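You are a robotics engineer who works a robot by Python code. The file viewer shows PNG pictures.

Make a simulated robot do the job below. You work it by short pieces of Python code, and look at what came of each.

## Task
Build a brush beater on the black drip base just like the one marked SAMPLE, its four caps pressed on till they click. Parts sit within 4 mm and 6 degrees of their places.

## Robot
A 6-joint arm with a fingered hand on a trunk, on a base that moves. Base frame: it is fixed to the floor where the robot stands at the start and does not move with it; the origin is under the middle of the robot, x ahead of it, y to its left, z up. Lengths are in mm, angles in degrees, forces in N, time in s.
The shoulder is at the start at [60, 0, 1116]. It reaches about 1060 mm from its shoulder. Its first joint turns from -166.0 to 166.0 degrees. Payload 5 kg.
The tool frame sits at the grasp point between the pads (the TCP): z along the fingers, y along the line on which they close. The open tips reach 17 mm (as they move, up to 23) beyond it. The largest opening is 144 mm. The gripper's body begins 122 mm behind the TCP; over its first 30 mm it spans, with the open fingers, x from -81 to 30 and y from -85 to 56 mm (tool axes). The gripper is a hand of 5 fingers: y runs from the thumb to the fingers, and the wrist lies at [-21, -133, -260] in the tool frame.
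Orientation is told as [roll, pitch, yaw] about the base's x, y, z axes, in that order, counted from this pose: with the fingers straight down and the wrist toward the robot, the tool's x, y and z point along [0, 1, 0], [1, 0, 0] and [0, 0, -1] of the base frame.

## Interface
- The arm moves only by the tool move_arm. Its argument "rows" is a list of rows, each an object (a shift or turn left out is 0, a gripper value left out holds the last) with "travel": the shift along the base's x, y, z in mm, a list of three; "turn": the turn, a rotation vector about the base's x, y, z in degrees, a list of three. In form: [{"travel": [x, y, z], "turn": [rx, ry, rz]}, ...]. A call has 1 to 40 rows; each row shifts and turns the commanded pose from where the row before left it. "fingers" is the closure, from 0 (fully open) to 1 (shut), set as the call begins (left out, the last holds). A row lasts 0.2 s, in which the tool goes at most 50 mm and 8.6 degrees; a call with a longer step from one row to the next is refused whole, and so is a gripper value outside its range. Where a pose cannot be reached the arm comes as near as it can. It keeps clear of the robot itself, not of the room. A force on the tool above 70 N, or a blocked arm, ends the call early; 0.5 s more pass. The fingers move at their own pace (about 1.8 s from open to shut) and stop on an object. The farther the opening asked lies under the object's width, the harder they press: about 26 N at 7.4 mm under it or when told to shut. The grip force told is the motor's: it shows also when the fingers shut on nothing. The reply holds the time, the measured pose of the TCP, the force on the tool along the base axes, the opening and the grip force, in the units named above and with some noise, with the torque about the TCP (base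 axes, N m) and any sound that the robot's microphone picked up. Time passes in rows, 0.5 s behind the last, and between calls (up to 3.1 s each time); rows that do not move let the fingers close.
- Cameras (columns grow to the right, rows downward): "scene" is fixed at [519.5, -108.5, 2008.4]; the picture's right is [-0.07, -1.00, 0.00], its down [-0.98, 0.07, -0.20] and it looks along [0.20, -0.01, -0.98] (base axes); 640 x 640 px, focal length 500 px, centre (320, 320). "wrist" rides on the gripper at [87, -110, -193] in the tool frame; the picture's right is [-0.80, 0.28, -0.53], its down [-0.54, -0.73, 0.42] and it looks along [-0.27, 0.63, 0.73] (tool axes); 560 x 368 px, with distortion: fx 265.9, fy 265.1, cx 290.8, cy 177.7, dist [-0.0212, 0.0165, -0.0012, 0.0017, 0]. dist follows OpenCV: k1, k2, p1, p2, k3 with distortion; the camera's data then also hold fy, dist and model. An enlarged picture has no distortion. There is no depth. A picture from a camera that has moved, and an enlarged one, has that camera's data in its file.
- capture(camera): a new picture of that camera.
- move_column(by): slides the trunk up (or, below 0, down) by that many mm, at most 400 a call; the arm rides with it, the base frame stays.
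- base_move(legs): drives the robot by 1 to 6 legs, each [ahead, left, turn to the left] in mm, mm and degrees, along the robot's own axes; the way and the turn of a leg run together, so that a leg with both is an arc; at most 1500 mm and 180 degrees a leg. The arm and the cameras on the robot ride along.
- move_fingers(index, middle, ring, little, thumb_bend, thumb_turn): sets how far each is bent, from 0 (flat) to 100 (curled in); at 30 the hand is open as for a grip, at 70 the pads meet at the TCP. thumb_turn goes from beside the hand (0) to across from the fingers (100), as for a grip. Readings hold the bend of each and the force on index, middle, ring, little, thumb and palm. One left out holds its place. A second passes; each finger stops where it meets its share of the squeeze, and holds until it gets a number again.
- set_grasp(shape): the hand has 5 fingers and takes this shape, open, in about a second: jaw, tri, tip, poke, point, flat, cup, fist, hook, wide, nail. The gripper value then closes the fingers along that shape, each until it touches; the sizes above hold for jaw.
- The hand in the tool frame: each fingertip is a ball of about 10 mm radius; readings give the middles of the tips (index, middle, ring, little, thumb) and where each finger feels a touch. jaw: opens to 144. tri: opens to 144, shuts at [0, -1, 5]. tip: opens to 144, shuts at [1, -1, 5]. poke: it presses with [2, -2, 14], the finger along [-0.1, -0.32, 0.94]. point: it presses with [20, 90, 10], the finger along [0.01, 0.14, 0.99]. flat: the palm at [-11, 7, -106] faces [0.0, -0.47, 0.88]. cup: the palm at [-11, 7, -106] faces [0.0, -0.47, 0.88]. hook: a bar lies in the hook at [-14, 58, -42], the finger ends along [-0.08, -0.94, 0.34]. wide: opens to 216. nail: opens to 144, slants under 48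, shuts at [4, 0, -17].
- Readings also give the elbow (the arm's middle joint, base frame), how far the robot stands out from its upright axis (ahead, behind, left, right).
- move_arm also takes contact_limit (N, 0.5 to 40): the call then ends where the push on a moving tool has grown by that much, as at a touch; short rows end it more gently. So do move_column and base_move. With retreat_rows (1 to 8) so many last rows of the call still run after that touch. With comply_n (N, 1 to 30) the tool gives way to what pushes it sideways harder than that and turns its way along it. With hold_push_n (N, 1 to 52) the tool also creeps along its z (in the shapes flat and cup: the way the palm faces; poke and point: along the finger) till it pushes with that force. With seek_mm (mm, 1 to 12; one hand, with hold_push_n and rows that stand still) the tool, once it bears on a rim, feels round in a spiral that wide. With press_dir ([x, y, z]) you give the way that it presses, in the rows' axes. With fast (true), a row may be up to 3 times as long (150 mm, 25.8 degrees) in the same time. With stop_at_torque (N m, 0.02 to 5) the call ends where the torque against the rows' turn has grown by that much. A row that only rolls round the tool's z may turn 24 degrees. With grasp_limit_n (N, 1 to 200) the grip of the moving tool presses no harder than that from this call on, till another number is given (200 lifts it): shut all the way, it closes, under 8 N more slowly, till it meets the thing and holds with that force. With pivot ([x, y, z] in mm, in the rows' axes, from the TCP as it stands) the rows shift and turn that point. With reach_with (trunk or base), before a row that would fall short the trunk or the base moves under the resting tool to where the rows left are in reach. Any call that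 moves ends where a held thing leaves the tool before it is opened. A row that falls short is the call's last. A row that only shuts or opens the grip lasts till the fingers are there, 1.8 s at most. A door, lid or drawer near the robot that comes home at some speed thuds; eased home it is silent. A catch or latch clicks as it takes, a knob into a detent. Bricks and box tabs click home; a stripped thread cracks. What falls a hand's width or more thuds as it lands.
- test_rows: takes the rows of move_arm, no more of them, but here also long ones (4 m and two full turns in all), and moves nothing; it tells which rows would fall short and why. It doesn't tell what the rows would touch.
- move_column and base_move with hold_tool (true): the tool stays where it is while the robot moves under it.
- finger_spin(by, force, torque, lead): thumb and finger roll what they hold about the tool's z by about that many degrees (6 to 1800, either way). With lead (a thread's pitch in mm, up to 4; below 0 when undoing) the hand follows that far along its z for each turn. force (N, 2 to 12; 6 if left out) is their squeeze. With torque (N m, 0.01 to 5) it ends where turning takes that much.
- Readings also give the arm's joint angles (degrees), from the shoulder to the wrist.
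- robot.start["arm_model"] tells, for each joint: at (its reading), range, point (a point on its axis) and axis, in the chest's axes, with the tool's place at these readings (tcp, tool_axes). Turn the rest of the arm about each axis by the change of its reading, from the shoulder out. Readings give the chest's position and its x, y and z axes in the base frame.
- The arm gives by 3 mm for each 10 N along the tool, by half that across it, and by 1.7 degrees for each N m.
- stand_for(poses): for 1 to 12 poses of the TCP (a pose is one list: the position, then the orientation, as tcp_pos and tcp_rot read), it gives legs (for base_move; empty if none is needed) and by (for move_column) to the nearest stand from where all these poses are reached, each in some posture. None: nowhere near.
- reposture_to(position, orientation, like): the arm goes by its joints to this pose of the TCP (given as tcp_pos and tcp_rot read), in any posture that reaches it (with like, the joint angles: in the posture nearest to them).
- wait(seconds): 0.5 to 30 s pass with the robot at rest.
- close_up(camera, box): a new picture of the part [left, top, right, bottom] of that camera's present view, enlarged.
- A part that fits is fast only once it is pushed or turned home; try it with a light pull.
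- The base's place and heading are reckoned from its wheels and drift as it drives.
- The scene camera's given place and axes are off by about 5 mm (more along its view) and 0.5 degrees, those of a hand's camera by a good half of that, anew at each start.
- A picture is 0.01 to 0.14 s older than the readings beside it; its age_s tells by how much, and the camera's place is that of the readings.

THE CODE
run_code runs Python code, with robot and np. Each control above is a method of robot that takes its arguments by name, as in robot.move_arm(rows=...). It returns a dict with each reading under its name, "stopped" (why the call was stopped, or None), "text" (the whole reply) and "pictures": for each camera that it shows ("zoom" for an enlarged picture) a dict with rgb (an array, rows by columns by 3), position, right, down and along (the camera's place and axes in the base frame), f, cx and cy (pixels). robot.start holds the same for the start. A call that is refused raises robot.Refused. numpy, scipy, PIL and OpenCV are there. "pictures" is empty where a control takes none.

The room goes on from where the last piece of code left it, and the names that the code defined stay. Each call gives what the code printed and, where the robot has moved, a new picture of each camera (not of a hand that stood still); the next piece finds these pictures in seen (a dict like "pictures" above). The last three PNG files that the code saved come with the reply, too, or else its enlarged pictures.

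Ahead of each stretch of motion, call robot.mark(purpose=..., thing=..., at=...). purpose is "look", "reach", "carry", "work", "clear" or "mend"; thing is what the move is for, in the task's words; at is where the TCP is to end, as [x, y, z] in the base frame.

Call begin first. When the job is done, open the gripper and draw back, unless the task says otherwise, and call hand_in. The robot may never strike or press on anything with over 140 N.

Request:
begin()

```text
The code runs in /workdir/runs/start0.
time_s: 0.0
tcp_pos: [259.1, -413.5, 1144.9]
tcp_rot: [0.1, 0.1, -0.1]
wrist_force: [-0.4, -0.2, -0.1]
moment: [0.02, 0.01, 0.0]
grip_width: 143.7
gripper_force: 0.0
shape: jaw
bend: [30.0, 30.0, 30.0, 30.0, 30.0, 97.0]
finger forces: [0.0, 0.0, 0.0, 0.0, 0.0, 0.1]
fingertips: [[9.5, 80.7, 4.7], [-15.9, 81.9, 6.2], [-39.1, 83.0, 0.2], [-60.3, 79.7, -25.5], [-0.1, -82.7, 3.1]]
joint angles: [81.3, -1.3, 0.0, 105.7, 12.9, 87.2, -117.5]
elbow: [64.2, -31.8, 1470.1]
trunk travel left (down, up): [-525.0, 65.0]
robot x, y, heading: [-3.7, -1.5, 0.1]
stands out: [367.0, 319.0, 319.0, 501.0]
chest position: [0.4, -1.8, 1115.7]
chest axes: [[1.0, 0.0, 0.0001], [0.0, 1.0, 0.0006], [-0.0001, -0.0006, 1.0]]
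at 0 s; pictures: scene, wrist
```

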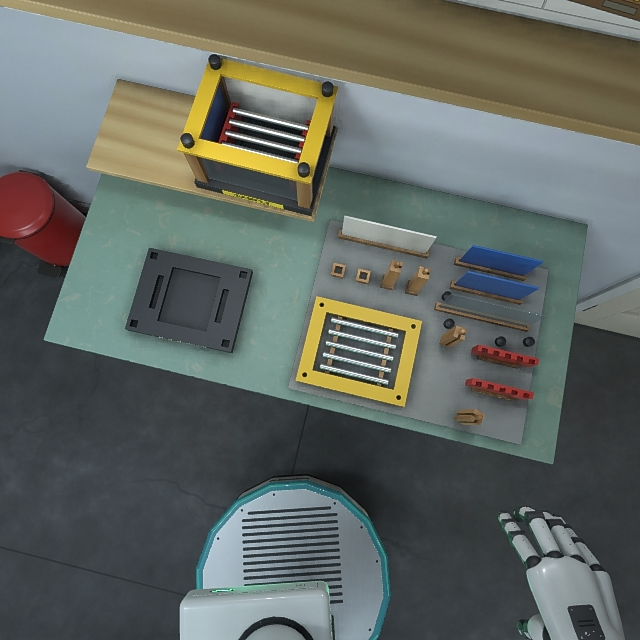

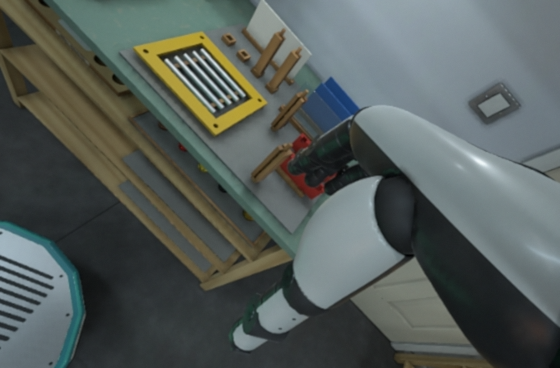

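```python
import numpy as np, json, cv2
from PIL import Image
print({k:v for k,v in robot.start.items() if k not in('pictures','text')})
for k,v in robot.start['pictures'].items():
    print(k,{a:b for a,b in v.items() if a!='rgb'})
Z={}
def zoom(name,box,cam='scene'):
    r=robot.close_up(camera=cam,box=box)
    p=r['pictures']['zoom']; Z[name]=p
    Image.fromarray(p['rgb']).save(name+'.png')
    print(name,p['rgb'].shape,{a:b for a,b in p.items() if a!='rgb'})
    return p
zoom('sample',[170,45,350,225])
zoom('base',[115,230,265,380])
zoom('tray',[280,190,560,470])
```

```text
{'stopped': None, 'time_s': 0.0, 'tcp_pos': [259.1, -413.5, 1144.9], 'tcp_rot': [0.1, 0.1, -0.1], 'wrist_force': [-0.4, -0.2, -0.1], 'moment': [0.02, 0.01, 0.0], 'grip_width': 143.7, 'gripper_force': 0.0, 'shape': 'jaw', 'bend': [30.0, 30.0, 30.0, 30.0, 30.0, 97.0], 'finger forces': [0.0, 0.0, 0.0, 0.0, 0.0, 0.1], 'fingertips': [[9.5, 80.7, 4.7], [-15.9, 81.9, 6.2], [-39.1, 83.0, 0.2], [-60.3, 79.7, -25.5], [-0.1, -82.7, 3.1]], 'joint angles': [81.3, -1.3, 0.0, 105.7, 12.9, 87.2, -117.5], 'elbow': [64.2, -31.8, 1470.1], 'trunk travel left (down, up)': [-525.0, 65.0], 'robot x, y, heading': [-3.7, -1.5, 0.1], 'stands out': [367.0, 319.0, 319.0, 501.0], 'chest position': [0.4, -1.8, 1115.7], 'chest axes': [[1.0, 0.0, 0.0001], [0.0, 1.0, 0.0006], [-0.0001, -0.0006, 1.0]], 'arm_model': {'at': [81.35, -1.32, 0.0, 105.73, 12.91, 87.23, -117.48], 'range': [[-164.0, 164.0], [-84.0, 118.0], [0.0, 0.0], [2.0, 147.0], [-164.0, 164.0], [-164.0, 164.0], [-172.0, 172.0]], 'point': [[60.1, 0.6, -171.4], [60.1, 0.7, 0.2], [59.7, 3.2, 106.3], [64.8, -29.7, 354.8], [85.4, -165.1, 360.1], [126.0, -432.2, 290.8], [168.2, -432.3, 234.9]], 'axis': [[-0.0001, -0.0006, -1.0], [0.9886, 0.1504, -0.0002], [0.0, 0.0, 0.0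], [0.9886, 0.1504, -0.0002], [0.1457, -0.9577, -0.2483], [0.9146, -0.3995, 0.0631], [0.6017, -0.0005, -0.7987]], 'slides': [False, False, False, False, False, False, False], 'tcp': [259.3, -411.1, 30.6], 'tool_axes': [[0.0, 1.0, -0.0006], [1.0, 0.0, -0.0001], [-0.0001, -0.0006, -1.0]]}}
scene {'position': array([ 519.5, -108.5, 2008.4]), 'right': array([-0.0702, -0.9975,  0.    ]), 'down': array([-0.9782,  0.0689, -0.1961]), 'along': array([ 0.1956, -0.0138, -0.9806]), 'f': 499.7, 'cx': 320.0, 'cy': 320.0, 'age_s': 0.045}
wrist {'position': array([ 149.8, -325.8, 1338.7]), 'right': array([ 0.2833, -0.7963,  0.5344]), 'down': array([-0.7251, -0.5426, -0.4241]), 'along': array([ 0.6277, -0.2674, -0.7311]), 'f': 265.9, 'cx': 290.8, 'cy': 177.7, 'fy': 265.1, 'dist': array([-0.0212,  0.0165, -0.0012,  0.0017,  0.    ]), 'model': 'radial', 'age_s': 0.036}
sample (640, 640, 3) {'position': array([ 519.5, -108.5, 2008.4]), 'right': array([-0.0702, -0.9975,  0.    ]), 'down': array([-0.9782,  0.0689, -0.1961]), 'along': array([ 0.1956, -0.0138, -0.9806]), 'f': 1776.7, 'cx': 533.3, 'cy': 977.8, 'age_s': 0.045}
base (640, 640, 3) {'position': array([ 519.5, -108.5, 2008.4]), 'right': array([-0.0702, -0.9975,  0.    ]), 'down': array([-0.9782,  0.0689, -0.1961]), 'along': array([ 0.1956, -0.0138, -0.9806]), 'f': 2132.1, 'cx': 874.7, 'cy': 384.0, 'age_s': 0.045}
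tray (640, 640, 3) {'position': array([ 519.5, -108.5, 2008.4]), 'right': array([-0.0702, -0.9975,  0.    ]), 'down': array([-0.9782,  0.0689, -0.1961]), 'along': array([ 0.1956, -0.0138, -0.9806]), 'f': 1142.2, 'cx': 91.4, 'cy': 297.1, 'age_s': 0.045}
at 0 s; pictures: sample.png, base.png, tray.png
```

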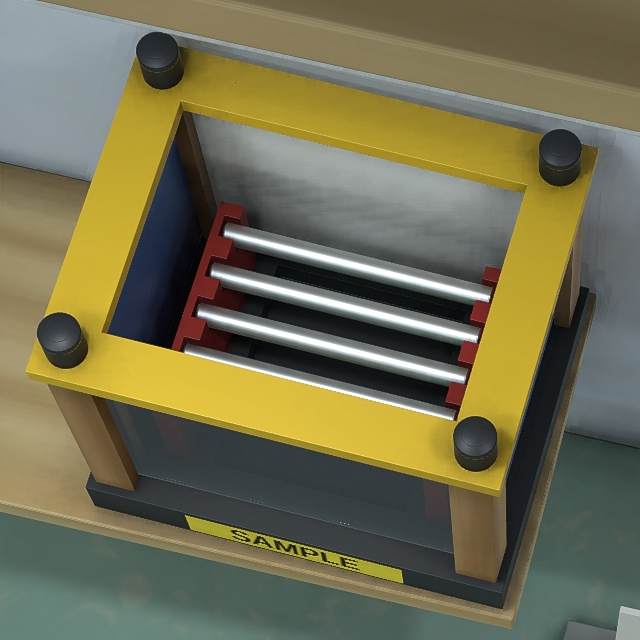

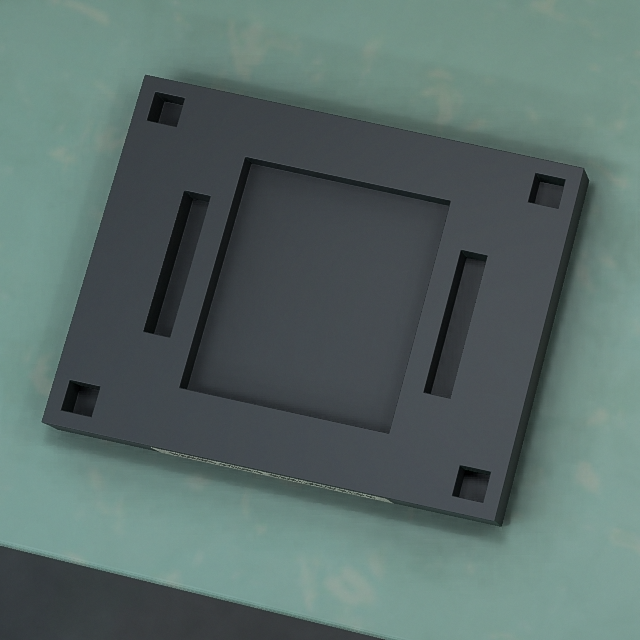

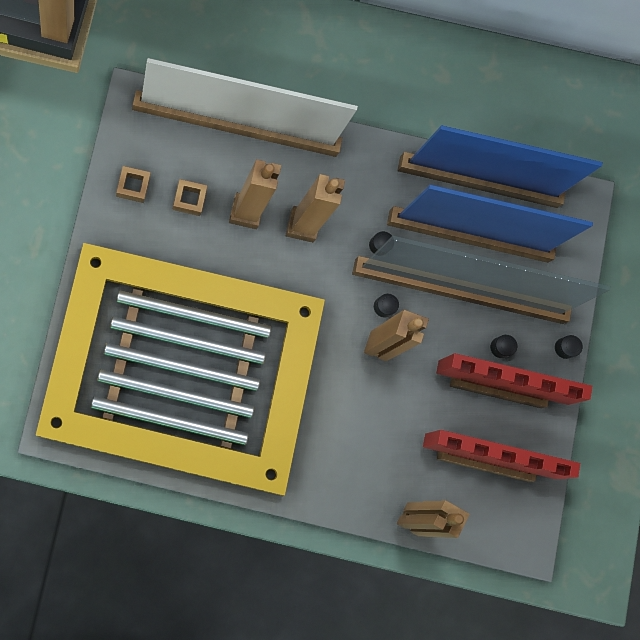

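```python
zoom('t1',[320,205,440,325])
zoom('t2',[430,235,550,355])
zoom('t3',[430,320,550,440])
```

```text
t1 (640, 640, 3) {'position': array([ 519.5, -108.5, 2008.4]), 'right': array([-0.0702, -0.9975,  0.    ]), 'down': array([-0.9782,  0.0689, -0.1961]), 'along': array([ 0.1956, -0.0138, -0.9806]), 'f': 2665.1, 'cx': 0.0, 'cy': 613.3, 'age_s': 0.045}
t2 (640, 640, 3) {'position': array([ 519.5, -108.5, 2008.4]), 'right': array([-0.0702, -0.9975,  0.    ]), 'down': array([-0.9782,  0.0689, -0.1961]), 'along': array([ 0.1956, -0.0138, -0.9806]), 'f': 2665.1, 'cx': -586.7, 'cy': 453.3, 'age_s': 0.045}
t3 (640, 640, 3) {'position': array([ 519.5, -108.5, 2008.4]), 'right': array([-0.0702, -0.9975,  0.    ]), 'down': array([-0.9782,  0.0689, -0.1961]), 'along': array([ 0.1956, -0.0138, -0.9806]), 'f': 2665.1, 'cx': -586.7, 'cy': 0.0, 'age_s': 0.045}
at 0 s; pictures: t1.png, t2.png, t3.png
```

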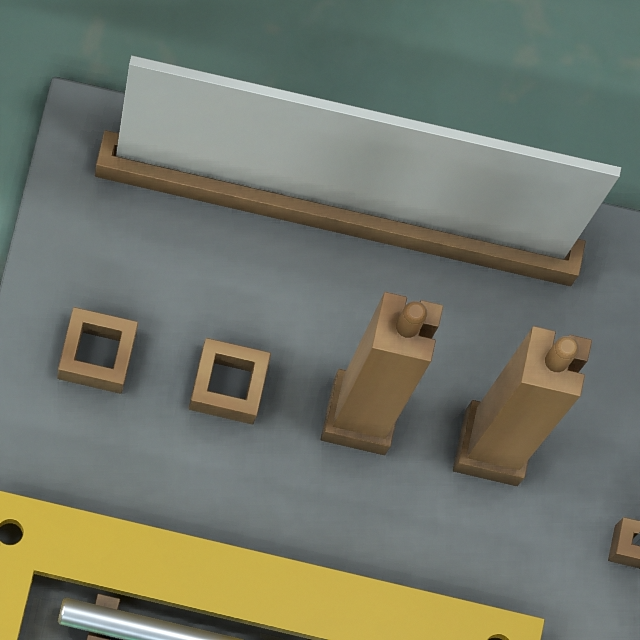

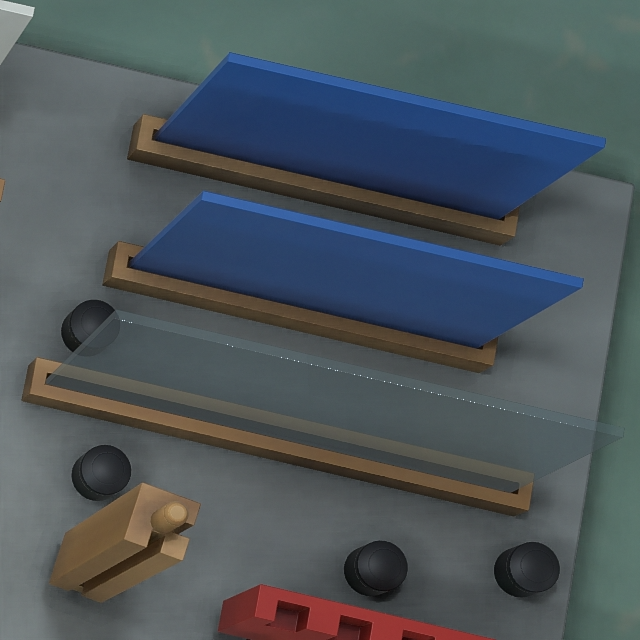

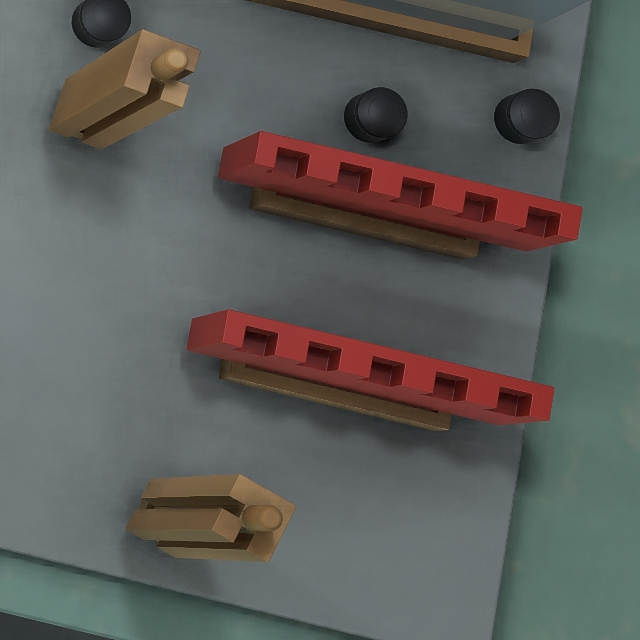

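```python
zoom('t4',[290,285,425,420])
zoom('s1',[175,50,275,150])
zoom('s2',[245,125,345,225])
```

```text
t4 (640, 640, 3) {'position': array([ 519.5, -108.5, 2008.4]), 'right': array([-0.0702, -0.9975,  0.    ]), 'down': array([-0.9782,  0.0689, -0.1961]), 'along': array([ 0.1956, -0.0138, -0.9806]), 'f': 2369.0, 'cx': 142.2, 'cy': 165.9, 'age_s': 0.045}
s1 (640, 640, 3) {'position': array([ 519.5, -108.5, 2008.4]), 'right': array([-0.0702, -0.9975,  0.    ]), 'down': array([-0.9782,  0.0689, -0.1961]), 'along': array([ 0.1956, -0.0138, -0.9806]), 'f': 3198.1, 'cx': 928.0, 'cy': 1728.0, 'age_s': 0.045}
s2 (640, 640, 3) {'position': array([ 519.5, -108.5, 2008.4]), 'right': array([-0.0702, -0.9975,  0.    ]), 'down': array([-0.9782,  0.0689, -0.1961]), 'along': array([ 0.1956, -0.0138, -0.9806]), 'f': 3198.1, 'cx': 480.0, 'cy': 1248.0, 'age_s': 0.045}
at 0 s; pictures: t4.png, s1.png, s2.png
```

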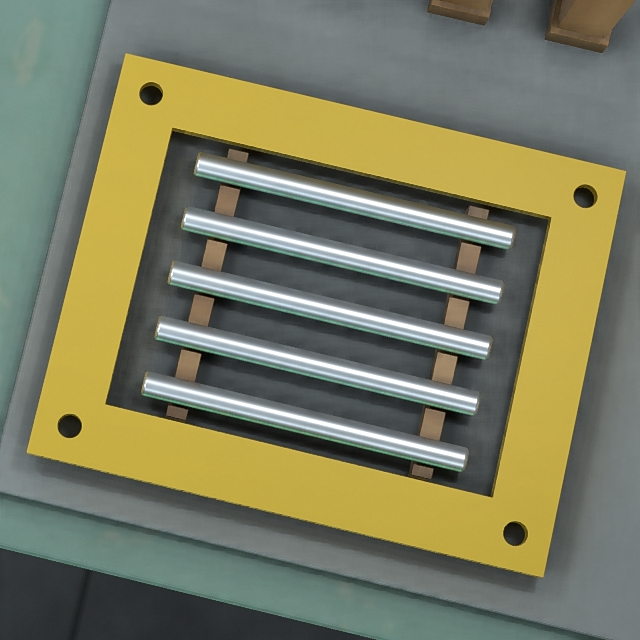

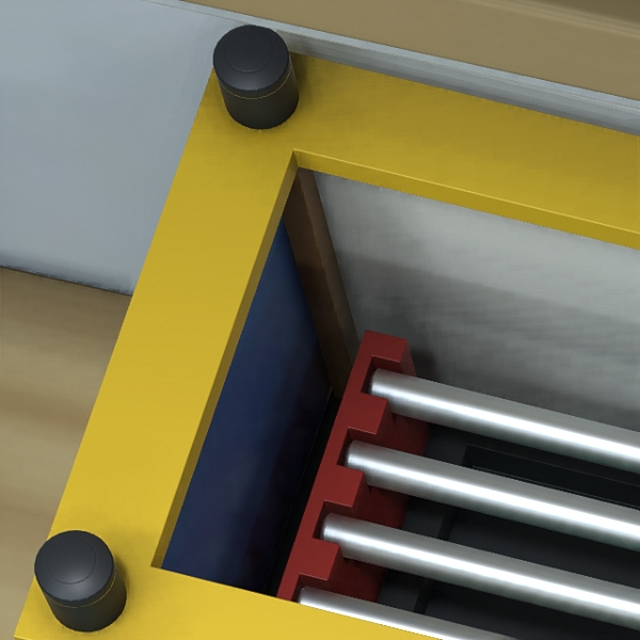

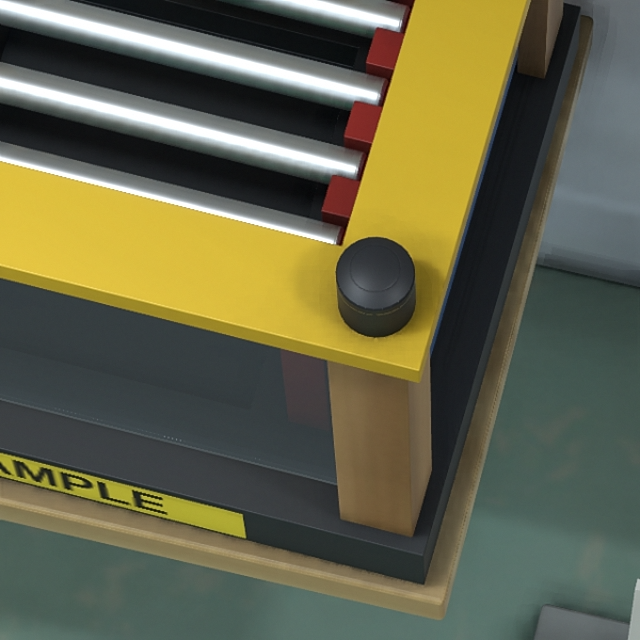

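```python
zoom('s3',[170,115,270,215])
zoom('s4',[250,70,350,170])
zoom('w0',[120,0,380,230],'wrist')
```

```text
s3 (640, 640, 3) {'position': array([ 519.5, -108.5, 2008.4]), 'right': array([-0.0702, -0.9975,  0.    ]), 'down': array([-0.9782,  0.0689, -0.1961]), 'along': array([ 0.1956, -0.0138, -0.9806]), 'f': 3198.1, 'cx': 960.0, 'cy': 1312.0, 'age_s': 0.045}
s4 (640, 640, 3) {'position': array([ 519.5, -108.5, 2008.4]), 'right': array([-0.0702, -0.9975,  0.    ]), 'down': array([-0.9782,  0.0689, -0.1961]), 'along': array([ 0.1956, -0.0138, -0.9806]), 'f': 3198.1, 'cx': 448.0, 'cy': 1600.0, 'age_s': 0.045}
w0 (369, 560, 3) {'position': array([ 149.8, -325.8, 1338.7]), 'right': array([ 0.2833, -0.7963,  0.5344]), 'down': array([-0.7251, -0.5426, -0.4241]), 'along': array([ 0.6277, -0.2674, -0.7311]), 'f': 422.6, 'cx': 346.0, 'cy': 284.7, 'age_s': 0.036}
at 0 s; pictures: s3.png, s4.png, w0.png
```

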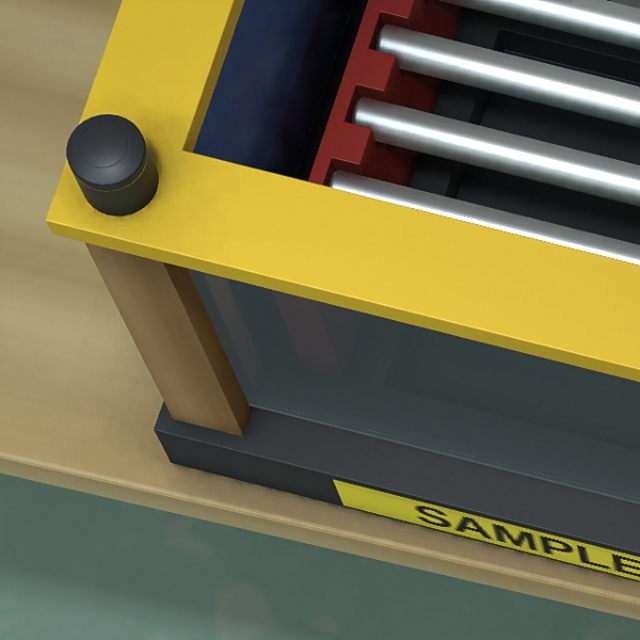

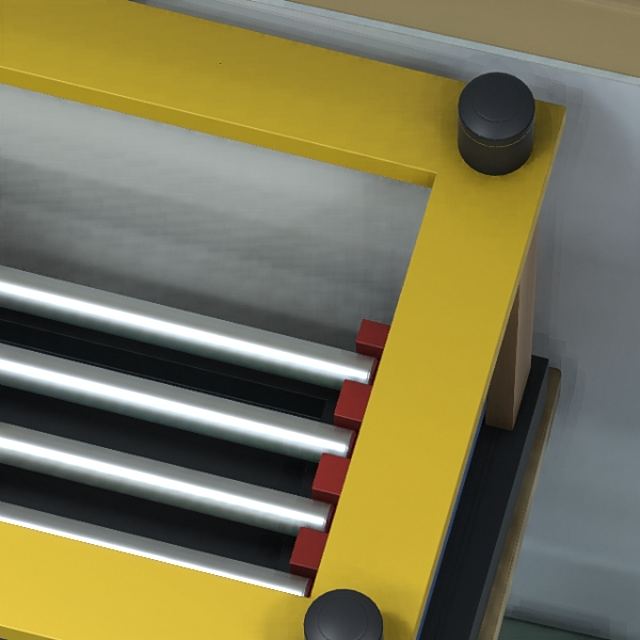

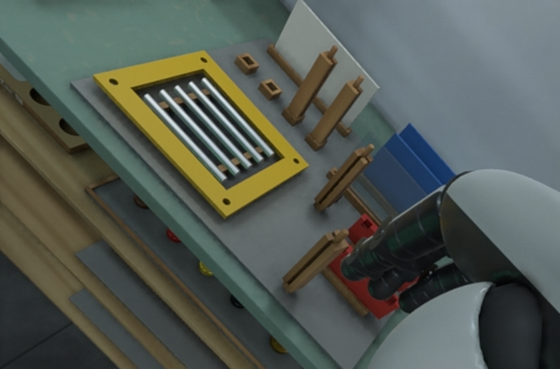

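```python
from scipy.spatial.transform import Rotation as Rot
from scipy.optimize import least_squares
np.set_printoptions(precision=2,suppress=True,linewidth=160)
def ray(p,uv):
    u,v=uv
    if 'dist' in p and p.get('dist') is not None:
        K=np.array([[p['f'],0,p['cx']],[0,p.get('fy',p['f']),p['cy']],[0,0,1]])
        x,y=cv2.undistortPoints(np.array([[[u,v]]],float),K,np.array(p['dist'],float))[0,0]
    else:
        x=(u-p['cx'])/p['f']; y=(v-p['cy'])/p.get('fy',p['f'])
    d=x*np.array(p['right'])+y*np.array(p['down'])+np.array(p['along'])
    return np.array(p['position'],float),d/np.linalg.norm(d)
def onz(p,uv,z):
    o,d=ray(p,uv); return o+d*(z-o[2])/d[2]
def proj(p,X):
    X=np.atleast_2d(X)-np.array(p['position'])
    c=np.stack([X@np.array(p['right']),X@np.array(p['down']),X@np.array(p['along'])],1)
    x=c[:,0]/c[:,2]; y=c[:,1]/c[:,2]
    if 'dist' in p and p.get('dist') is not None:
        k1,k2,p1,p2,k3=p['dist']; r2=x*x+y*y; g=1+k1*r2+k2*r2*r2+k3*r2**3
        x,y=x*g+2*p1*x*y+p2*(r2+2*x*x), y*g+p1*(r2+2*y*y)+2*p2*x*y
    return np.stack([x*p['f']+p['cx'],y*p.get('fy',p['f'])+p['cy']],1)
def tri(*obs):
    A=np.zeros((3,3));b=np.zeros(3);rs=[]
    for p,uv in obs:
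        o,d=ray(p,uv);M=np.eye(3)-np.outer(d,d);A+=M;b+=M@o;rs.append((o,M))
    X=np.linalg.solve(A,b)
    return X,[round(float(np.linalg.norm(M@(X-o))),1) for o,M in rs]
zoom('w1',[125,20,275,140],'wrist')
zoom('w2',[205,0,335,100],'wrist')
zoom('w3',[235,85,365,200],'wrist')
```

```text
w1 (369, 560, 3) {'position': array([ 149.8, -325.8, 1338.7]), 'right': array([ 0.28, -0.8 ,  0.53]), 'down': array([-0.73, -0.54, -0.42]), 'along': array([ 0.63, -0.27, -0.73]), 'f': 809.6, 'cx': 558.8, 'cy': 484.2, 'age_s': 0.036}
w2 (369, 560, 3) {'position': array([ 149.8, -325.8, 1338.7]), 'right': array([ 0.28, -0.8 ,  0.53]), 'down': array([-0.73, -0.54, -0.42]), 'along': array([ 0.63, -0.27, -0.73]), 'f': 969.7, 'cx': 357.1, 'cy': 653.2, 'age_s': 0.036}
w3 (369, 560, 3) {'position': array([ 149.8, -325.8, 1338.7]), 'right': array([ 0.28, -0.8 ,  0.53]), 'down': array([-0.73, -0.54, -0.42]), 'along': array([ 0.63, -0.27, -0.73]), 'f': 848.9, 'cx': 250.8, 'cy': 297.4, 'age_s': 0.036}
at 0 s; pictures: w1.png, w2.png, w3.png
```

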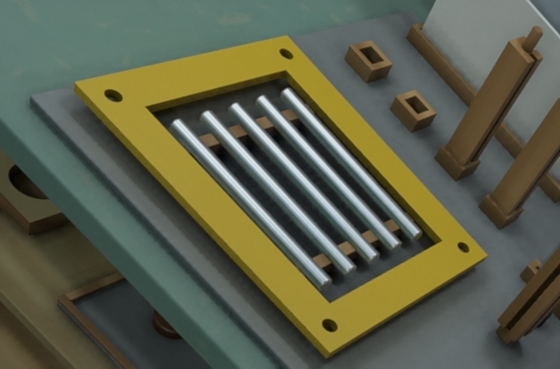

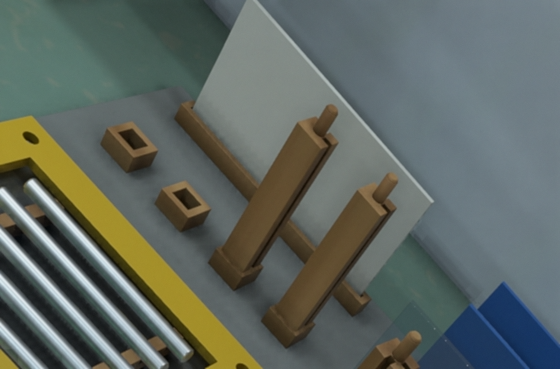

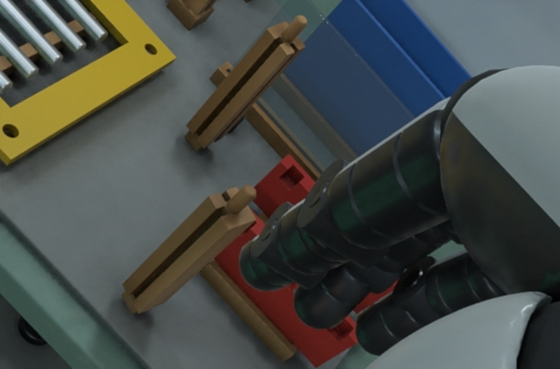

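```python
pairs={'hFL':(('t4',(151,94)),('w1',(286.5,54))),
'hFR':(('t4',(585,196)),('w1',(463,247))),
'hNR':(('t4',(515,533)),('w1',(329,325.5))),
'hNL':(('t4',(69,425)),('w1',(114,96))),
'cFL':(('t4',(126,53)),('w1',(290,35))),
'cFR':(('t4',(626,171)),('w1',(487,255))),
'cNR':(('t4',(545,572)),('w1',(329,353))),
'cNL':(('t4',(27,450)),('w1',(75,80))),
'pinA':(('t1',(415,311)),('w2',(331,108))),
'pinB':(('t1',(567,346)),('w2',(392,177))),
'pinC':(('t2',(175,513)),('w3',(300,20))),
'pinD':(('t3',(270,518)),('w3',(249,192))),
'whL':(('t1',(131,60)),('w2',(253,0))),
'whR':(('t1',(620,172)),('w2',(433,202))),
'hold1':(('t1',(103,346)),('w2',(131,138))),
'hold2':(('t1',(232,376)),('w2',(184,198))),
'trayNL':(('tray',(19,452)),('w1',(30,96))),
'trayFL':(('t1',(52,77)),('w2',(172,86))),
}
for k,(a,b) in pairs.items():
    print(k,*tri((Z[a[0]],a[1]),(Z[b[0]],b[1])))
```

```text
hFL [ 782.04 -129.29  867.33] [2.3, 2.3]
hFR [ 716.2  -337.64  868.88] [1.9, 1.9]
hNR [ 556.46 -288.32  867.43] [0.9, 0.9]
hNL [622.35 -79.31 865.91] [1.4, 1.4]
cFL [ 803.64 -119.15  868.95] [1.5, 1.5]
cFR [ 727.19 -358.75  868.89] [2.2, 2.2]
cNR [ 537.06 -300.28  865.3 ] [1.7, 1.7]
cNL [611.41 -58.15 867.73] [1.8, 1.8]
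pinA [ 828.13 -290.2  1005.14] [3.5, 3.5]
pinB [ 809.96 -348.46 1005.22] [3.1, 3.1]
pinC [ 675.94 -409.31 1004.09] [2.3, 2.3]
pinD [ 502.65 -424.09 1004.57] [0.7, 0.7]
whL [ 957.26 -191.71  965.49] [2.5, 2.5]
whR [ 892.88 -387.04  969.46] [3.3, 3.3]
hold1 [ 864.21 -174.63  864.73] [4.6, 4.6]
hold2 [ 847.07 -231.46  863.34] [4.1, 4.1]
trayNL [596.19 -38.74 844.75] [2.2, 2.2]
trayFL [1001.92 -160.29  841.4 ] [7.0, 7.0]
at 0 s; pictures: none, as the robot has not moved
```

```python
import time
t=time.time(); zoom('b1',[120,240,227,347]); print(time.time()-t)
zoom('b2',[160,255,267,362])
S0=robot.start['pictures']['scene']
th=np.radians(-17.6); A_=np.array([np.cos(th),np.sin(th),0]); L_=np.array([-np.sin(th),np.cos(th),0])
def al(X): return np.array([X@A_,X@L_,X[2]])
for n,uv in dict(tabNL=(44,340),tabNR=(554,462),tabFR=(587,225)).items():
    X=onz(S0,uv,845);print(n,X,al(X))
for n,uv in dict(FL=(145,75),FR=(583,167),NR=(496,521),NL=(43,423)).items():
    X=onz(Z['base'],uv,867);print(n,X,al(X))
for n,(z,uv,h) in dict(blueFarL=('t2',(230,57),967),blueFarR=('t2',(605,142),967),blueNL=('t2',(203,196),967),blueNR=('t2',(583,283),967),glL=('t2',(115,315),967),glR=('t2',(622,433),967),
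   r2L=('t3',(258,148),925),r2R=('t3',(580,222),925),r1L=('t3',(225,327),925),r1R=('t3',(552,404),925),
   cap1=('t2',(95,323),875),cap2=('t2',(105,468),875),cap3=('t2',(381,565),875),cap4=('t2',(533,566),875),
   rod1L=('t4',(198,165),868),rod1R=('t4',(514,240),868),rod5L=('t4',(145,383),868),rod5R=('t4',(467,460),868)).items():
    X=onz(Z[z],uv,h);print(n,X,al(X))
```

```text
b1 (640, 640, 3) {'position': array([ 519.5, -108.5, 2008.4]), 'right': array([-0.07, -1.  ,  0.  ]), 'down': array([-0.98,  0.07, -0.2 ]), 'along': array([ 0.2 , -0.01, -0.98]), 'f': 2988.9, 'cx': 1196.3, 'cy': 478.5, 'age_s': 0.045}
1.199810266494751
b2 (640, 640, 3) {'position': array([ 519.5, -108.5, 2008.4]), 'right': array([-0.07, -1.  ,  0.  ]), 'down': array([-0.98,  0.07, -0.2 ]), 'along': array([ 0.2 , -0.01, -0.98]), 'f': 2988.9, 'cx': 957.0, 'cy': 388.8, 'age_s': 0.045}
tabNL [749.28 526.97 845.  ] [554.86 728.86 845.  ]
tabNR [ 390.12 -626.4   845.  ] [ 561.26 -479.12  845.  ]
tabFR [ 943.83 -799.01  845.  ] [1141.25 -476.22  845.  ]
FL [952.71 272.22 867.  ] [825.8  547.55 867.  ]
FR [881.61  28.92 867.  ] [831.6  294.14 867.  ]
NR [686.38  84.34 867.  ] [628.75 287.93 867.  ]
NL [757.35 328.22 867.  ] [622.66 541.86 867.  ]
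blueFarL [ 869.26 -469.4   967.  ] [ 970.5  -184.59  967.  ]
blueFarR [ 822.31 -617.27  967.  ] [ 970.46 -339.74  967.  ]
blueNL [ 811.06 -450.72  967.  ] [ 909.38 -184.39  967.  ]
blueNR [ 764.01 -599.04  967.  ] [ 909.38 -339.99  967.  ]
glL [ 764.05 -408.99  967.  ] [ 851.95 -158.82  967.  ]
glR [ 701.61 -604.91  967.  ] [ 851.67 -364.45  967.  ]
r2L [ 649.56 -464.86  925.  ] [ 759.72 -246.69  925.  ]
r2R [ 610.12 -591.81  925.  ] [ 760.5  -379.62  925.  ]
r1L [ 577.94 -441.88  925.  ] [ 684.5  -246.44  925.  ]
r1R [ 538.07 -569.12  925.  ] [ 684.97 -379.78  925.  ]
cap1 [ 782.68 -426.36  875.  ] [ 874.96 -169.74  875.  ]
cap2 [ 718.06 -422.9   875.  ] [ 812.32 -185.98  875.  ]
cap3 [ 667.49 -536.16  875.  ] [ 798.36 -309.23  875.  ]
cap4 [ 662.47 -601.3   875.  ] [ 813.28 -372.84  875.  ]
rod1L [ 745.5  -151.91  868.  ] [756.54  80.62 868.  ]
rod1R [ 697.47 -302.89  868.  ] [756.4  -77.82 868.  ]
rod5L [ 640.41 -118.4   868.  ] [646.23  80.79 868.  ]
rod5R [ 592.74 -269.65  868.  ] [646.52 -77.8  868.  ]
at 0 s; pictures: b1.png, b2.png
```

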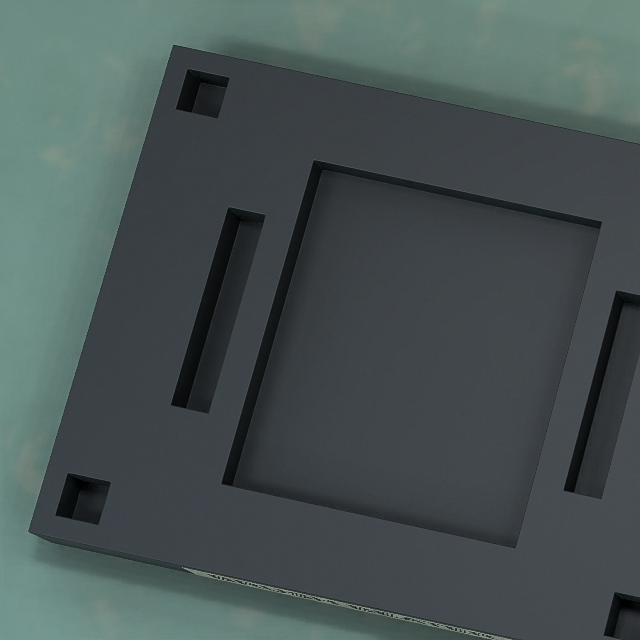

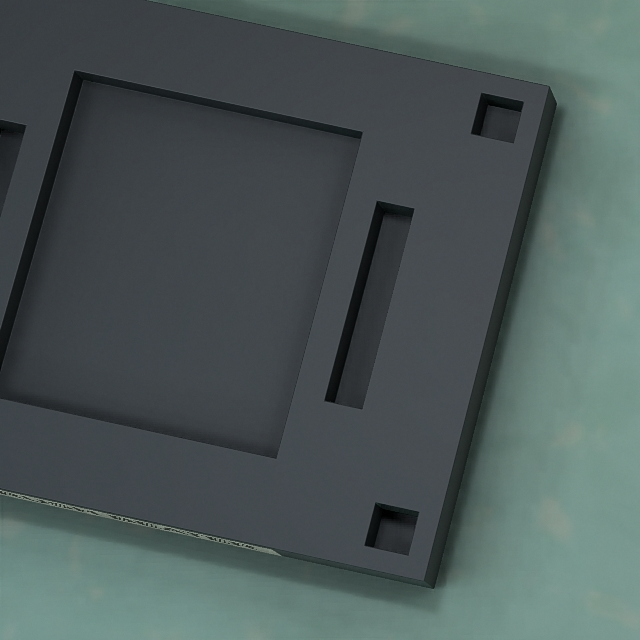

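```python
AM=robot.start['arm_model']
R0=np.array([[0,1,0],[1,0,0],[0,0,-1]],float).T
def Rtool(rpy): return Rot.from_euler('xyz',rpy,degrees=True).as_matrix()@R0
def rpy_of(R): return Rot.from_matrix(R@R0.T).as_euler('xyz',degrees=True)
JI=[0,1,3,4,5,6]
def fk(q,pts=False):
    R=np.eye(3);t=np.zeros(3);P=[]
    for i,qi in zip(JI,q):
        p=np.array(AM['point'][i]);a=np.array(AM['axis'][i]);a=a/np.linalg.norm(a)
        P.append(R@p+t)
        Ri=Rot.from_rotvec(a*np.radians(qi-AM['at'][i])).as_matrix()
        t=R@(p-Ri@p)+t;R=R@Ri
    X=R@np.array(AM['tcp'])+t; Rt=R@np.array(AM['tool_axes']).T
    return (X,Rt,P) if pts else (X,Rt)
LO=np.array([AM['range'][i][0] for i in JI]);HI=np.array([AM['range'][i][1] for i in JI])
Q0=np.array([AM['at'][i] for i in JI])
def ik(X,R,q0):
    def f(q):
        x,r=fk(q);return np.r_[x-X,200*Rot.from_matrix(r@R.T).as_rotvec()]
    s=least_squares(f,np.clip(q0,LO+.01,HI-.01),bounds=(LO,HI),max_nfev=60);return s.x,np.linalg.norm(s.fun)
def track(poses,q,chest,heading):
    Rb=Rot.from_euler('z',heading,degrees=True).as_matrix();out=[]
    X0,Ra=fk(q)
    for X,R in poses:
        X1=Rb.T@(X-chest);R1=Rb.T@R;rv=Rot.from_matrix(R1@Ra.T).as_rotvec()
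        n=int(max(np.linalg.norm(X1-X0)/120,np.linalg.norm(rv)/0.3))+1;em=0
        for k in range(1,n+1):
            q,e=ik(X0+(X1-X0)*k/n,Rot.from_rotvec(rv*k/n).as_matrix()@Ra,q);em=max(em,e)
        X0,Ra=X1,R1;out.append((q.copy(),em))
    return out
def AL(a,l,z): return a*A_+l*L_+np.array([0,0,z])
tests=dict(rack1=(685,-313,915,0),rackL=(727,497,915,90),rack2=(760,-313,915,0),rackR=(727,343,915,-90),rod=(646,0,868,0),rodp=(780,420,920,0),
 postD=(607,-252,980,0),pNL=(645,528,980,0),pFL=(812,532,980,-90),pFR=(812,312,980,90),blue=(970,-262,960,0),blueup=(970,-262,1060,0),blueL=(727,528,1090,90),blueR=(727,310,1090,-90),white=(970,0,960,0),cap=(813,-373,870,0))
for sa,sl,hd,cz in [(165,75,-17.6,1116),(165,75,-17.6,1000)]:
    print('stand',sa,sl,hd,cz)
    res=track([(AL(*v[:3]),Rtool([0,0,v[3]-17.6])) for v in tests.values()],Q0,AL(sa,sl,cz),hd)
    for k,(q,e) in zip(tests,res): print(k,q,round(e,1))
print(robot.stand_for(poses=[list(AL(*v[:3]))+[0,0,v[3]-17.6] for v in list(tests.values())[4:]]))
```

```text
stand 165 75 -17.6 1116
rack1 [  51.47   26.05  105.34   42.45   41.82 -103.2 ] 0.0
rackL [ -28.83   35.92   89.24   33.27   53.4  -106.7 ] 0.0
rack2 [ 45.6   32.7   94.65  38.09  40.66 -92.56] 0.0
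rackR [-39.81  40.1   82.19 -59.11 101.45 107.8 ] 0.0
rod [ 18.64   4.56 145.88 -58.51 -14.55  50.17] 0.0
rodp [-37.45  26.44 103.8  137.79 -32.74 -93.21] 0.0
postD [  54.55    6.96  121.19   37.84   46.38 -102.74] 65.9
pNL [-56.37  19.5  104.36 -59.8   51.01  73.95] 2.3
pFL [-46.61  74.1   11.76 -86.57 145.57  70.52] 34.3
pFR [  -9.61   34.26   81.98   20.46   75.09 -120.45] 6.2
blue [ 30.42  52.62  54.    13.    50.66 -58.17] 0.0
blueup [ 30.43  50.29  44.06   4.58  64.09 -55.61] 0.0
blueL [-31.36  28.76  74.65  16.41  71.34 -92.09] 0.0
blueR [ -46.3     3.96  132.03  -85.36   58.16 -172.  ] 202.8
white [   7.95   41.29   70.42 -164.    -45.46 -172.  ] 187.4
cap [  35.35   62.66   42.98 -164.    -69.18 -172.  ] 123.2
stand 165 75 -17.6 1000
rack1 [ 51.47  17.05 100.03  26.96  53.42 -90.49] 0.0
rackL [-28.82  28.3   83.75  22.28  64.85 -98.49] 0.0
rack2 [ 45.6   24.64  89.27  23.75  52.35 -81.58] 0.0
rackR [-39.81  33.03  76.45 -67.16 117.53  93.8 ] 0.0
rod [ 18.66 -12.99 141.62  30.13  22.31 -54.93] 0.0
rodp [-37.44  17.75  98.26 -47.45  45.06  49.03] 0.0
postD [ 54.55  -1.04 112.63  22.32  60.62 -90.85] 0.0
pNL [-56.37  12.81  96.1  -55.2   64.37  56.71] 0.0
pFL [-47.01  65.64  11.76 -97.05 155.22  58.41] 50.5
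pFR [  -9.6    29.36   72.92   12.02   88.64 -115.92] 22.2
blue [ 30.43  50.49  41.49   3.13  66.77 -55.41] 0.0
blueup [ 30.43  59.4   11.75  -8.07  89.6  -55.97] 5.6
blueL [-31.36  28.8   58.41   6.49  88.16 -88.34] 0.0
blueR [ -47.8    -5.25  130.51  -87.21   62.65 -172.  ] 241.7
white [   7.61   32.43   69.79 -164.    -50.96 -172.  ] 223.2
cap [  42.66   76.18    2.   -127.67 -109.85 -172.  ] 92.4
{'stopped': None, 'text': 'legs: None\nby: None', 'legs': None, 'by': None, 'pictures': {}}
at 0 s; pictures: scene, wrist
```

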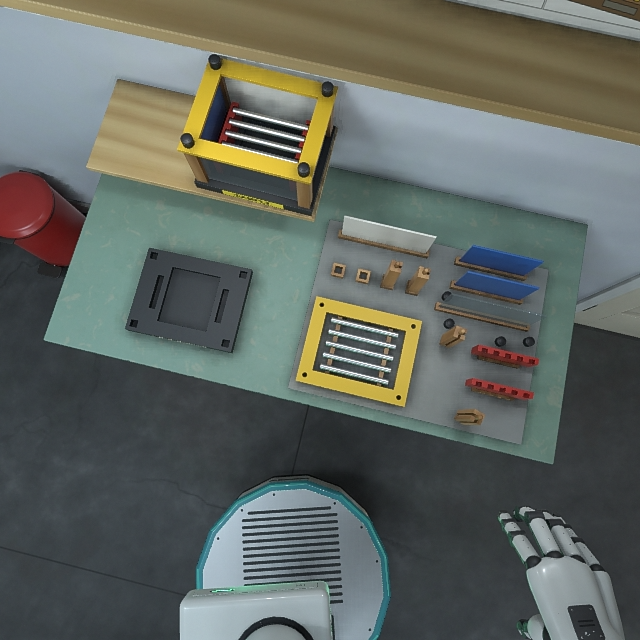

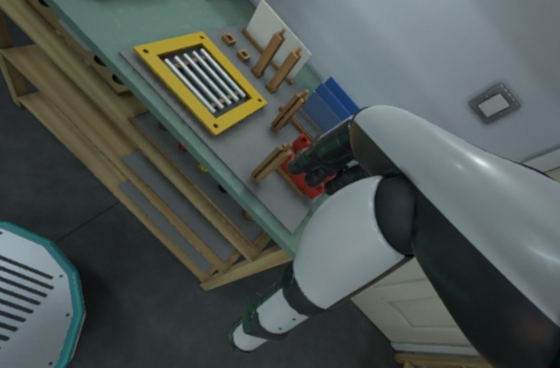

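```python
tests=dict(rack1up=(685,-313,1030,0),rack1=(685,-313,900,0),mid=(650,50,1050,45),rackL=(727,495,915,90),rack2=(760,-313,900,0),mid2=(680,50,1050,-45),rackR=(727,341,915,-90),rodup=(646,0,960,0),rod=(646,0,868,0),rodp0=(672,418,920,0),rodp=(782,418,920,0),
 postD=(607,-252,970,0),pNL=(643,528,975,0),pFL=(811,528,975,0),pB=(877,-87,975,0),pNR=(643,308,975,90),blue=(970,-262,950,0),blueup=(970,-262,1100,0),blueL=(727,528,1130,90),blueR=(727,308,1130,90),white=(970,0,950,0),whup=(811,418,1130,0),glup=(643,418,1130,0),cap=(813,-373,865,0),frame=(620,0,863,0))
for sa,sl,hd,cz in [(205,75,-17.6,1050),(205,75,-17.6,1000),(205,75,-17.6,950),(205,120,-17.6,980)]:
    print('stand',sa,sl,hd,cz)
    res=track([(AL(*v[:3]),Rtool([0,0,v[3]-17.6])) for v in tests.values()],Q0,AL(sa,sl,cz),hd)
    for k,(q,e) in zip(tests,res): print('  ',k,q.round(0),round(e,1))
for n,uv,h in [('shelfNL',(87,166),950),('shelfNR',(314,219),950),('sFrameNL',(177,151),1110),('sFrameNR',(311,183),1110),('sFrameFR',(338,87),1110)]:
    for hh in (h-30,h,h+30): print(n,al(onz(S0,uv,hh)))
```

```text
stand 205 75 -17.6 1050
   rack1up [ 55.  10. 100.  21.  63. -91.] 0.0
   rack1 [  55.   18.  108.   36.   48. -102.] 0.0
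   mid [  24.  -17.  125.   18.   74. -105.] 0.0
   rackL [ -31.   26.   95.   30.   56. -102.] 0.0
   rack2 [ 49.  25.  99.  34.  46. -92.] 0.0
   mid2 [-10. -22. 129. -54.  65.  54.] 0.0
   rackR [-42.  31.  88. -61. 108. 105.] 0.0
   rodup [ 21. -24. 144.  19.  33. -51.] 0.0
   rod [ 21. -11. 147.  45.  20. -71.] 11.3
   rodp0 [-50.   5. 122. -60.  43.  74.] 15.3
   rodp [-40.  17. 108. -54.  39.  62.] 0.0
   postD [  59.   -1.  121.   29.   56. -101.] 0.0
   pNL [-60.  12. 105. -58.  60.  68.] 4.5
   pFL [-46.  28.  83. -51.  56.  51.] 0.0
   pB [ 21.  15. 102.  16.  36. -48.] 0.0
   pNR [ -14.   -1.  120.   24.   69. -118.] 0.0
   blue [ 32.  43.  63.  13.  53. -60.] 0.0
   blueup [ 32.  43.  41.  -1.  76. -57.] 0.0
   blueL [-33.  22.  70.   9.  82. -87.] 0.0
   blueR [ -12.    7.   90.    9.   93. -112.] 0.0
   white [ 10.  26.  89.   4.  33. -27.] 0.0
   whup [-38.  12.  83. -44.  67.  29.] 0.0
   glup [-53.  -8. 105. -53.  73.  43.] 0.0
   cap [ 49.  39.  81.  30.  48. -90.] 0.0
   frame [ 24. -11. 147.  37.  25. -69.] 25.0
stand 205 75 -17.6 1000
   rack1up [ 55.   9.  94.  16.  69. -88.] 0.0
   rack1 [ 55.  14. 106.  30.  53. -97.] 0.0
   mid [  24.  -19.  119.   14.   81. -103.] 0.0
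   rackL [-31.  23.  92.  25.  61. -98.] 0.0
   rack2 [ 49.  21.  96.  27.  51. -88.] 0.0
   mid2 [-10. -23. 123. -54.  72.  46.] 0.0
   rackR [-42.  28.  85. -65. 115.  98.] 0.0
   rodup [ 21. -28. 139.  11.  42. -46.] 0.0
   rod [ 21. -20. 147.  30.  25. -58.] 1.1
   rodp0 [-50.   1. 119. -56.  49.  65.] 3.6
   rodp [-40.  13. 104. -50.  45.  53.] 0.0
   postD [ 59.  -4. 117.  23.  62. -97.] 0.0
   pNL [-60.  10. 101. -57.  66.  61.] 0.0
   pFL [-46.  26.  79. -50.  62.  45.] 0.0
   pB [ 21.  12.  98.  10.  43. -45.] 0.0
   pNR [ -14.   -4.  116.   19.   75. -115.] 0.0
   blue [ 32.  42.  58.   9.  59. -59.] 0.0
   blueup [ 32.  50.  22.  -8.  91. -58.] 0.0
   blueL [-33.  23.  61.   5.  90. -86.] 0.0
   blueR [ -12.    7.   82.    5.  101. -111.] 0.0
   white [ 10.  24.  85.  -0.  40. -27.] 0.0
   whup [-38.  12.  76. -45.  75.  22.] 0.0
   glup [-53.  -8.  98. -54.  80.  36.] 0.0
   cap [ 49.  36.  79.  25.  53. -86.] 0.0
   frame [ 24. -21. 147.  25.  31. -58.] 14.5
stand 205 75 -17.6 950
   rack1up [ 55.   8.  88.  12.  76. -86.] 0.0
   rack1 [ 55.  12. 102.  24.  59. -93.] 0.0
   mid [  24.  -19.  113.   10.   89. -101.] 0.0
   rackL [-31.  20.  88.  20.  67. -95.] 0.0
   rack2 [ 49.  19.  93.  22.  57. -84.] 0.0
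   mid2 [-10. -23. 116. -55.  80.  40.] 0.0
   rackR [-42.  26.  80. -70. 124.  91.] 0.0
   rodup [ 21. -30. 133.   6.  50. -45.] 0.0
   rod [ 21. -25. 143.  18.  34. -50.] 0.0
   rodp0 [-50.  -2. 115. -53.  56.  56.] 0.0
   rodp [-40.  11. 100. -47.  51.  46.] 0.0
   postD [ 59.  -6. 112.  18.  69. -94.] 0.0
   pNL [-60.   8.  96. -57.  72.  54.] 0.0
   pFL [-46.  25.  73. -49.  69.  38.] 0.0
   pB [ 21.  11.  92.   5.  50. -44.] 0.0
   pNR [ -14.   -5.  111.   15.   82. -112.] 0.0
   blue [ 32.  41.  51.   4.  67. -58.] 0.0
   blueup [ 32.  52.  12. -11.  97. -58.] 12.3
   blueL [-33.  26.  49.  -0. 100. -85.] 0.0
   blueR [ -12.    9.   73.    1.  109. -111.] 0.0
   white [ 10.  22.  80.  -4.  48. -27.] 0.0
   whup [-38.  14.  66. -47.  83.  16.] 0.0
   glup [-53.  -6.  90. -56.  88.  29.] 0.0
   cap [ 49.  33.  76.  20.  59. -83.] 0.0
   frame [ 24. -30. 147.  19.  36. -53.] 0.0
stand 205 120 -17.6 980
   rack1up [ 58.  14.  84.  13.  76. -90.] 0.0
   rack1 [ 58.  19.  97.  25.  59. -97.] 0.0
   mid [  31.  -15.  114.   11.   89. -110.] 0.0
   rackL [ -26.   18.   95.   23.   65. -102.] 0.0
   rack2 [ 52.  26.  87.  23.  57. -88.] 0.0
   mid2 [ -2. -24. 120. -50.  70.  37.] 0.0
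   rackR [-39.  22.  90. -65. 114.  96.] 0.0
   rodup [ 30. -25. 134.  15.  48. -58.] 0.0
   rod [ 30. -18. 143.  31.  33. -69.] 0.0
   rodp0 [-45.  -5. 123. -53.  49.  58.] 0.0
   rodp [-36.   8. 108. -46.  44.  47.] 0.0
   postD [ 62.   1. 109.  21.  68. -99.] 0.0
   pNL [-58.   3. 106. -56.  65.  58.] 0.0
   pFL [-43.  20.  84. -48.  60.  42.] 0.0
   pB [ 26.  14.  92.  10.  49. -51.] 0.0
   pNR [  -8.   -6.  115.   16.   83. -120.] 0.0
   blue [ 35.  48.  45.   5.  68. -61.] 0.0
   blueup [ 35.  55.  12.  -7.  94. -61.] 16.0
   blueL [-30.  19.  64.   4.  94. -90.] 0.0
   blueR [  -6.    6.   80.    2.  108. -117.] 0.0
   white [ 14.  25.  81.   2.  45. -34.] 0.0
   whup [-34.   8.  78. -43.  75.  17.] 0.0
   glup [-48. -13. 100. -52.  81.  30.] 0.0
   cap [ 51.  41.  68.  20.  61. -86.] 0.0
   frame [ 33. -22. 147.  32.  34. -73.] 0.0
shelfNL [971.5  728.04 920.  ]
shelfNL [959.28 709.46 950.  ]
shelfNL [947.05 690.87 980.  ]
shelfNR [968.07 174.15 920.  ]
shelfNR [955.94 170.83 950.  ]
shelfNR [943.81 167.51 980.  ]
sFrameNL [ 980.72  461.85 1080.  ]
sFrameNL [ 966.09  448.66 1110.  ]
sFrameNL [ 951.46  435.47 1140.  ]
sFrameNR [ 976.48  180.46 1080.  ]
sFrameNR [ 961.99  176.36 1110.  ]
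sFrameNR [ 947.5   172.26 1140.  ]
sFrameFR [1199.94  177.15 1080.  ]
sFrameFR [1178.23  173.16 1110.  ]
sFrameFR [1156.51  169.17 1140.  ]
at 0 s; pictures: none, as the robot has not moved
```

```python
import pickle,os
V={}
def tiles(name,cam,box,step=None,reading=None):
    l,t,r,b=box
    W,H=(100,100) if cam=='scene' else (92,60)
    sx,sy=(90,90) if cam=='scene' else (80,52)
    MW,MH=(640,640) if cam=='scene' else (560,368)
    l=max(l,0);t=max(t,0);r=min(r,MW);b=min(b,MH)
    nx=max(1,int(np.ceil((r-l-W)/sx))+1);ny=max(1,int(np.ceil((b-t-H)/sy))+1)
    xs=np.linspace(l,r-W,nx) if nx>1 else [(l+r-W)/2]; ys=np.linspace(t,b-H,ny) if ny>1 else [(t+b-H)/2]
    T=[]
    for y in ys:
        for x in xs:
            x=int(np.clip(round(x),0,MW-W));y=int(np.clip(round(y),0,MH-H))
            p=robot.close_up(camera=cam,box=[x,y,x+W,y+H])['pictures']['zoom'];T.append(p)
    if name in V: V[name]['tiles']+=T
    else: V[name]=dict(cam=cam,tiles=T)
    return T
t=time.time()
tiles('S0','scene',[285,205,560,440]);tiles('S0','scene',[120,240,260,360]);tiles('S0','scene',[172,48,345,225])
tiles('W0','wrist',[125,0,370,200])
print(time.time()-t,[len(v['tiles']) for v in V.values()])
np.set_printoptions(precision=4)
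for p in V['W0']['tiles'][:4]: print(p['position'],p['right'],p['f'],p['cx'],p['cy'],p['rgb'].shape)
np.set_printoptions(precision=2)
```

```text
20.615925788879395 [17, 12]
[ 149.8 -325.8 1338.7] [ 0.2833 -0.7963  0.5344] 1599.6 1006.6 1079.8 (369, 560, 3)
[ 149.8 -325.8 1338.7] [ 0.2833 -0.7963  0.5344] 1606.8 541.2 1083.1 (369, 560, 3)
[ 149.8 -325.8 1338.7] [ 0.2833 -0.7963  0.5344] 1612.6 79.1 1085.4 (369, 560, 3)
[ 149.8 -325.8 1338.7] [ 0.2833 -0.7963  0.5344] 1596.7 1004.8 793.9 (369, 560, 3)
at 0 s; pictures: 047_zoom.png, 048_zoom.png, 049_zoom.png
```

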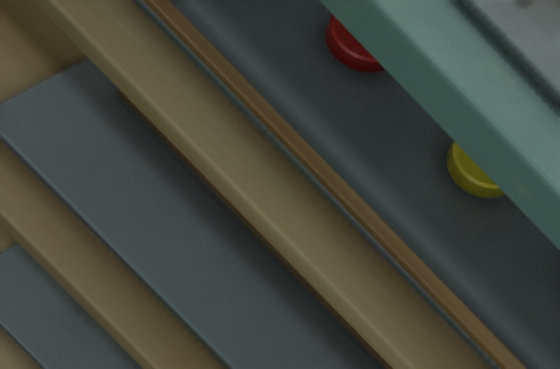

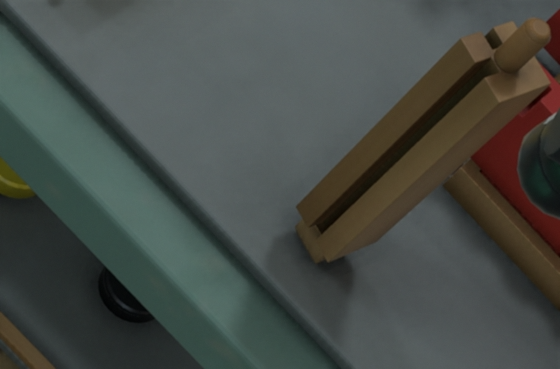

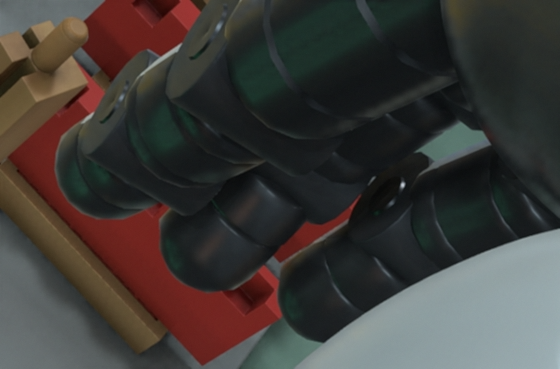

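```python
LOG=[]
def show(r,keys=('tcp_pos','tcp_rot','wrist_force','moment','grip_width','gripper_force','finger forces','joint angles')):
    global last
    last=r;LOG.append({k:v for k,v in r.items() if k!='pictures'})
    print('t',r.get('time_s'),'stopped:',r['stopped'],'al',al(np.array(r['tcp_pos'])),' | '.join(f"{k} {r[k]}" for k in keys if k in r))
    ex={k:v for k,v in r.items() if k not in robot.start and k!='pictures'}
    if ex: print('   extra',ex)
    return r
robot.mark(purpose='reach',thing='red racks (working stand at the bench)',at=[478,-389,1145])
r=show(robot.base_move(legs=[[218,24,0]]));print(r['text'])
```

```text
t 2.0 stopped: None al [ 571.27 -229.61 1144.6 ] tcp_pos [475.1, -391.6, 1144.6] | tcp_rot [0.2, 0.1, -0.2] | wrist_force [0.3, -0.3, -0.7] | moment [-0.03, 0.02, -0.04] | grip_width 143.8 | gripper_force 0.1 | finger forces [0.0, 0.1, 0.0, 0.1, 0.0, 0.1] | joint angles [81.3, -1.3, 0.0, 105.8, 12.9, 87.2, -117.5]
time_s: 2.0
tcp_pos: [475.1, -391.6, 1144.6]
tcp_rot: [0.2, 0.1, -0.2]
wrist_force: [0.3, -0.3, -0.7]
moment: [-0.03, 0.02, -0.04]
grip_width: 143.8
gripper_force: 0.1
shape: jaw
bend: [30.0, 30.0, 30.0, 30.0, 30.0, 97.0]
finger forces: [0.0, 0.1, 0.0, 0.1, 0.0, 0.1]
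fingertips: [[9.5, 80.7, 4.7], [-15.9, 81.9, 6.2], [-39.1, 83.0, 0.2], [-60.3, 79.7, -25.5], [-0.1, -82.7, 3.1]]
joint angles: [81.3, -1.3, 0.0, 105.8, 12.9, 87.2, -117.5]
elbow: [281.3, -9.9, 1471.8]
trunk travel left (down, up): [-525.0, 65.0]
robot x, y, heading: [219.3, 18.6, 0.3]
stands out: [367.0, 319.0, 319.0, 501.0]
chest position: [216.5, 20.8, 1116.0]
chest axes: [[1.0, -0.0025, 0.0], [0.0025, 1.0, 0.0006], [0.0, -0.0006, 1.0]]
at 2 s; pictures: scene, wrist
```

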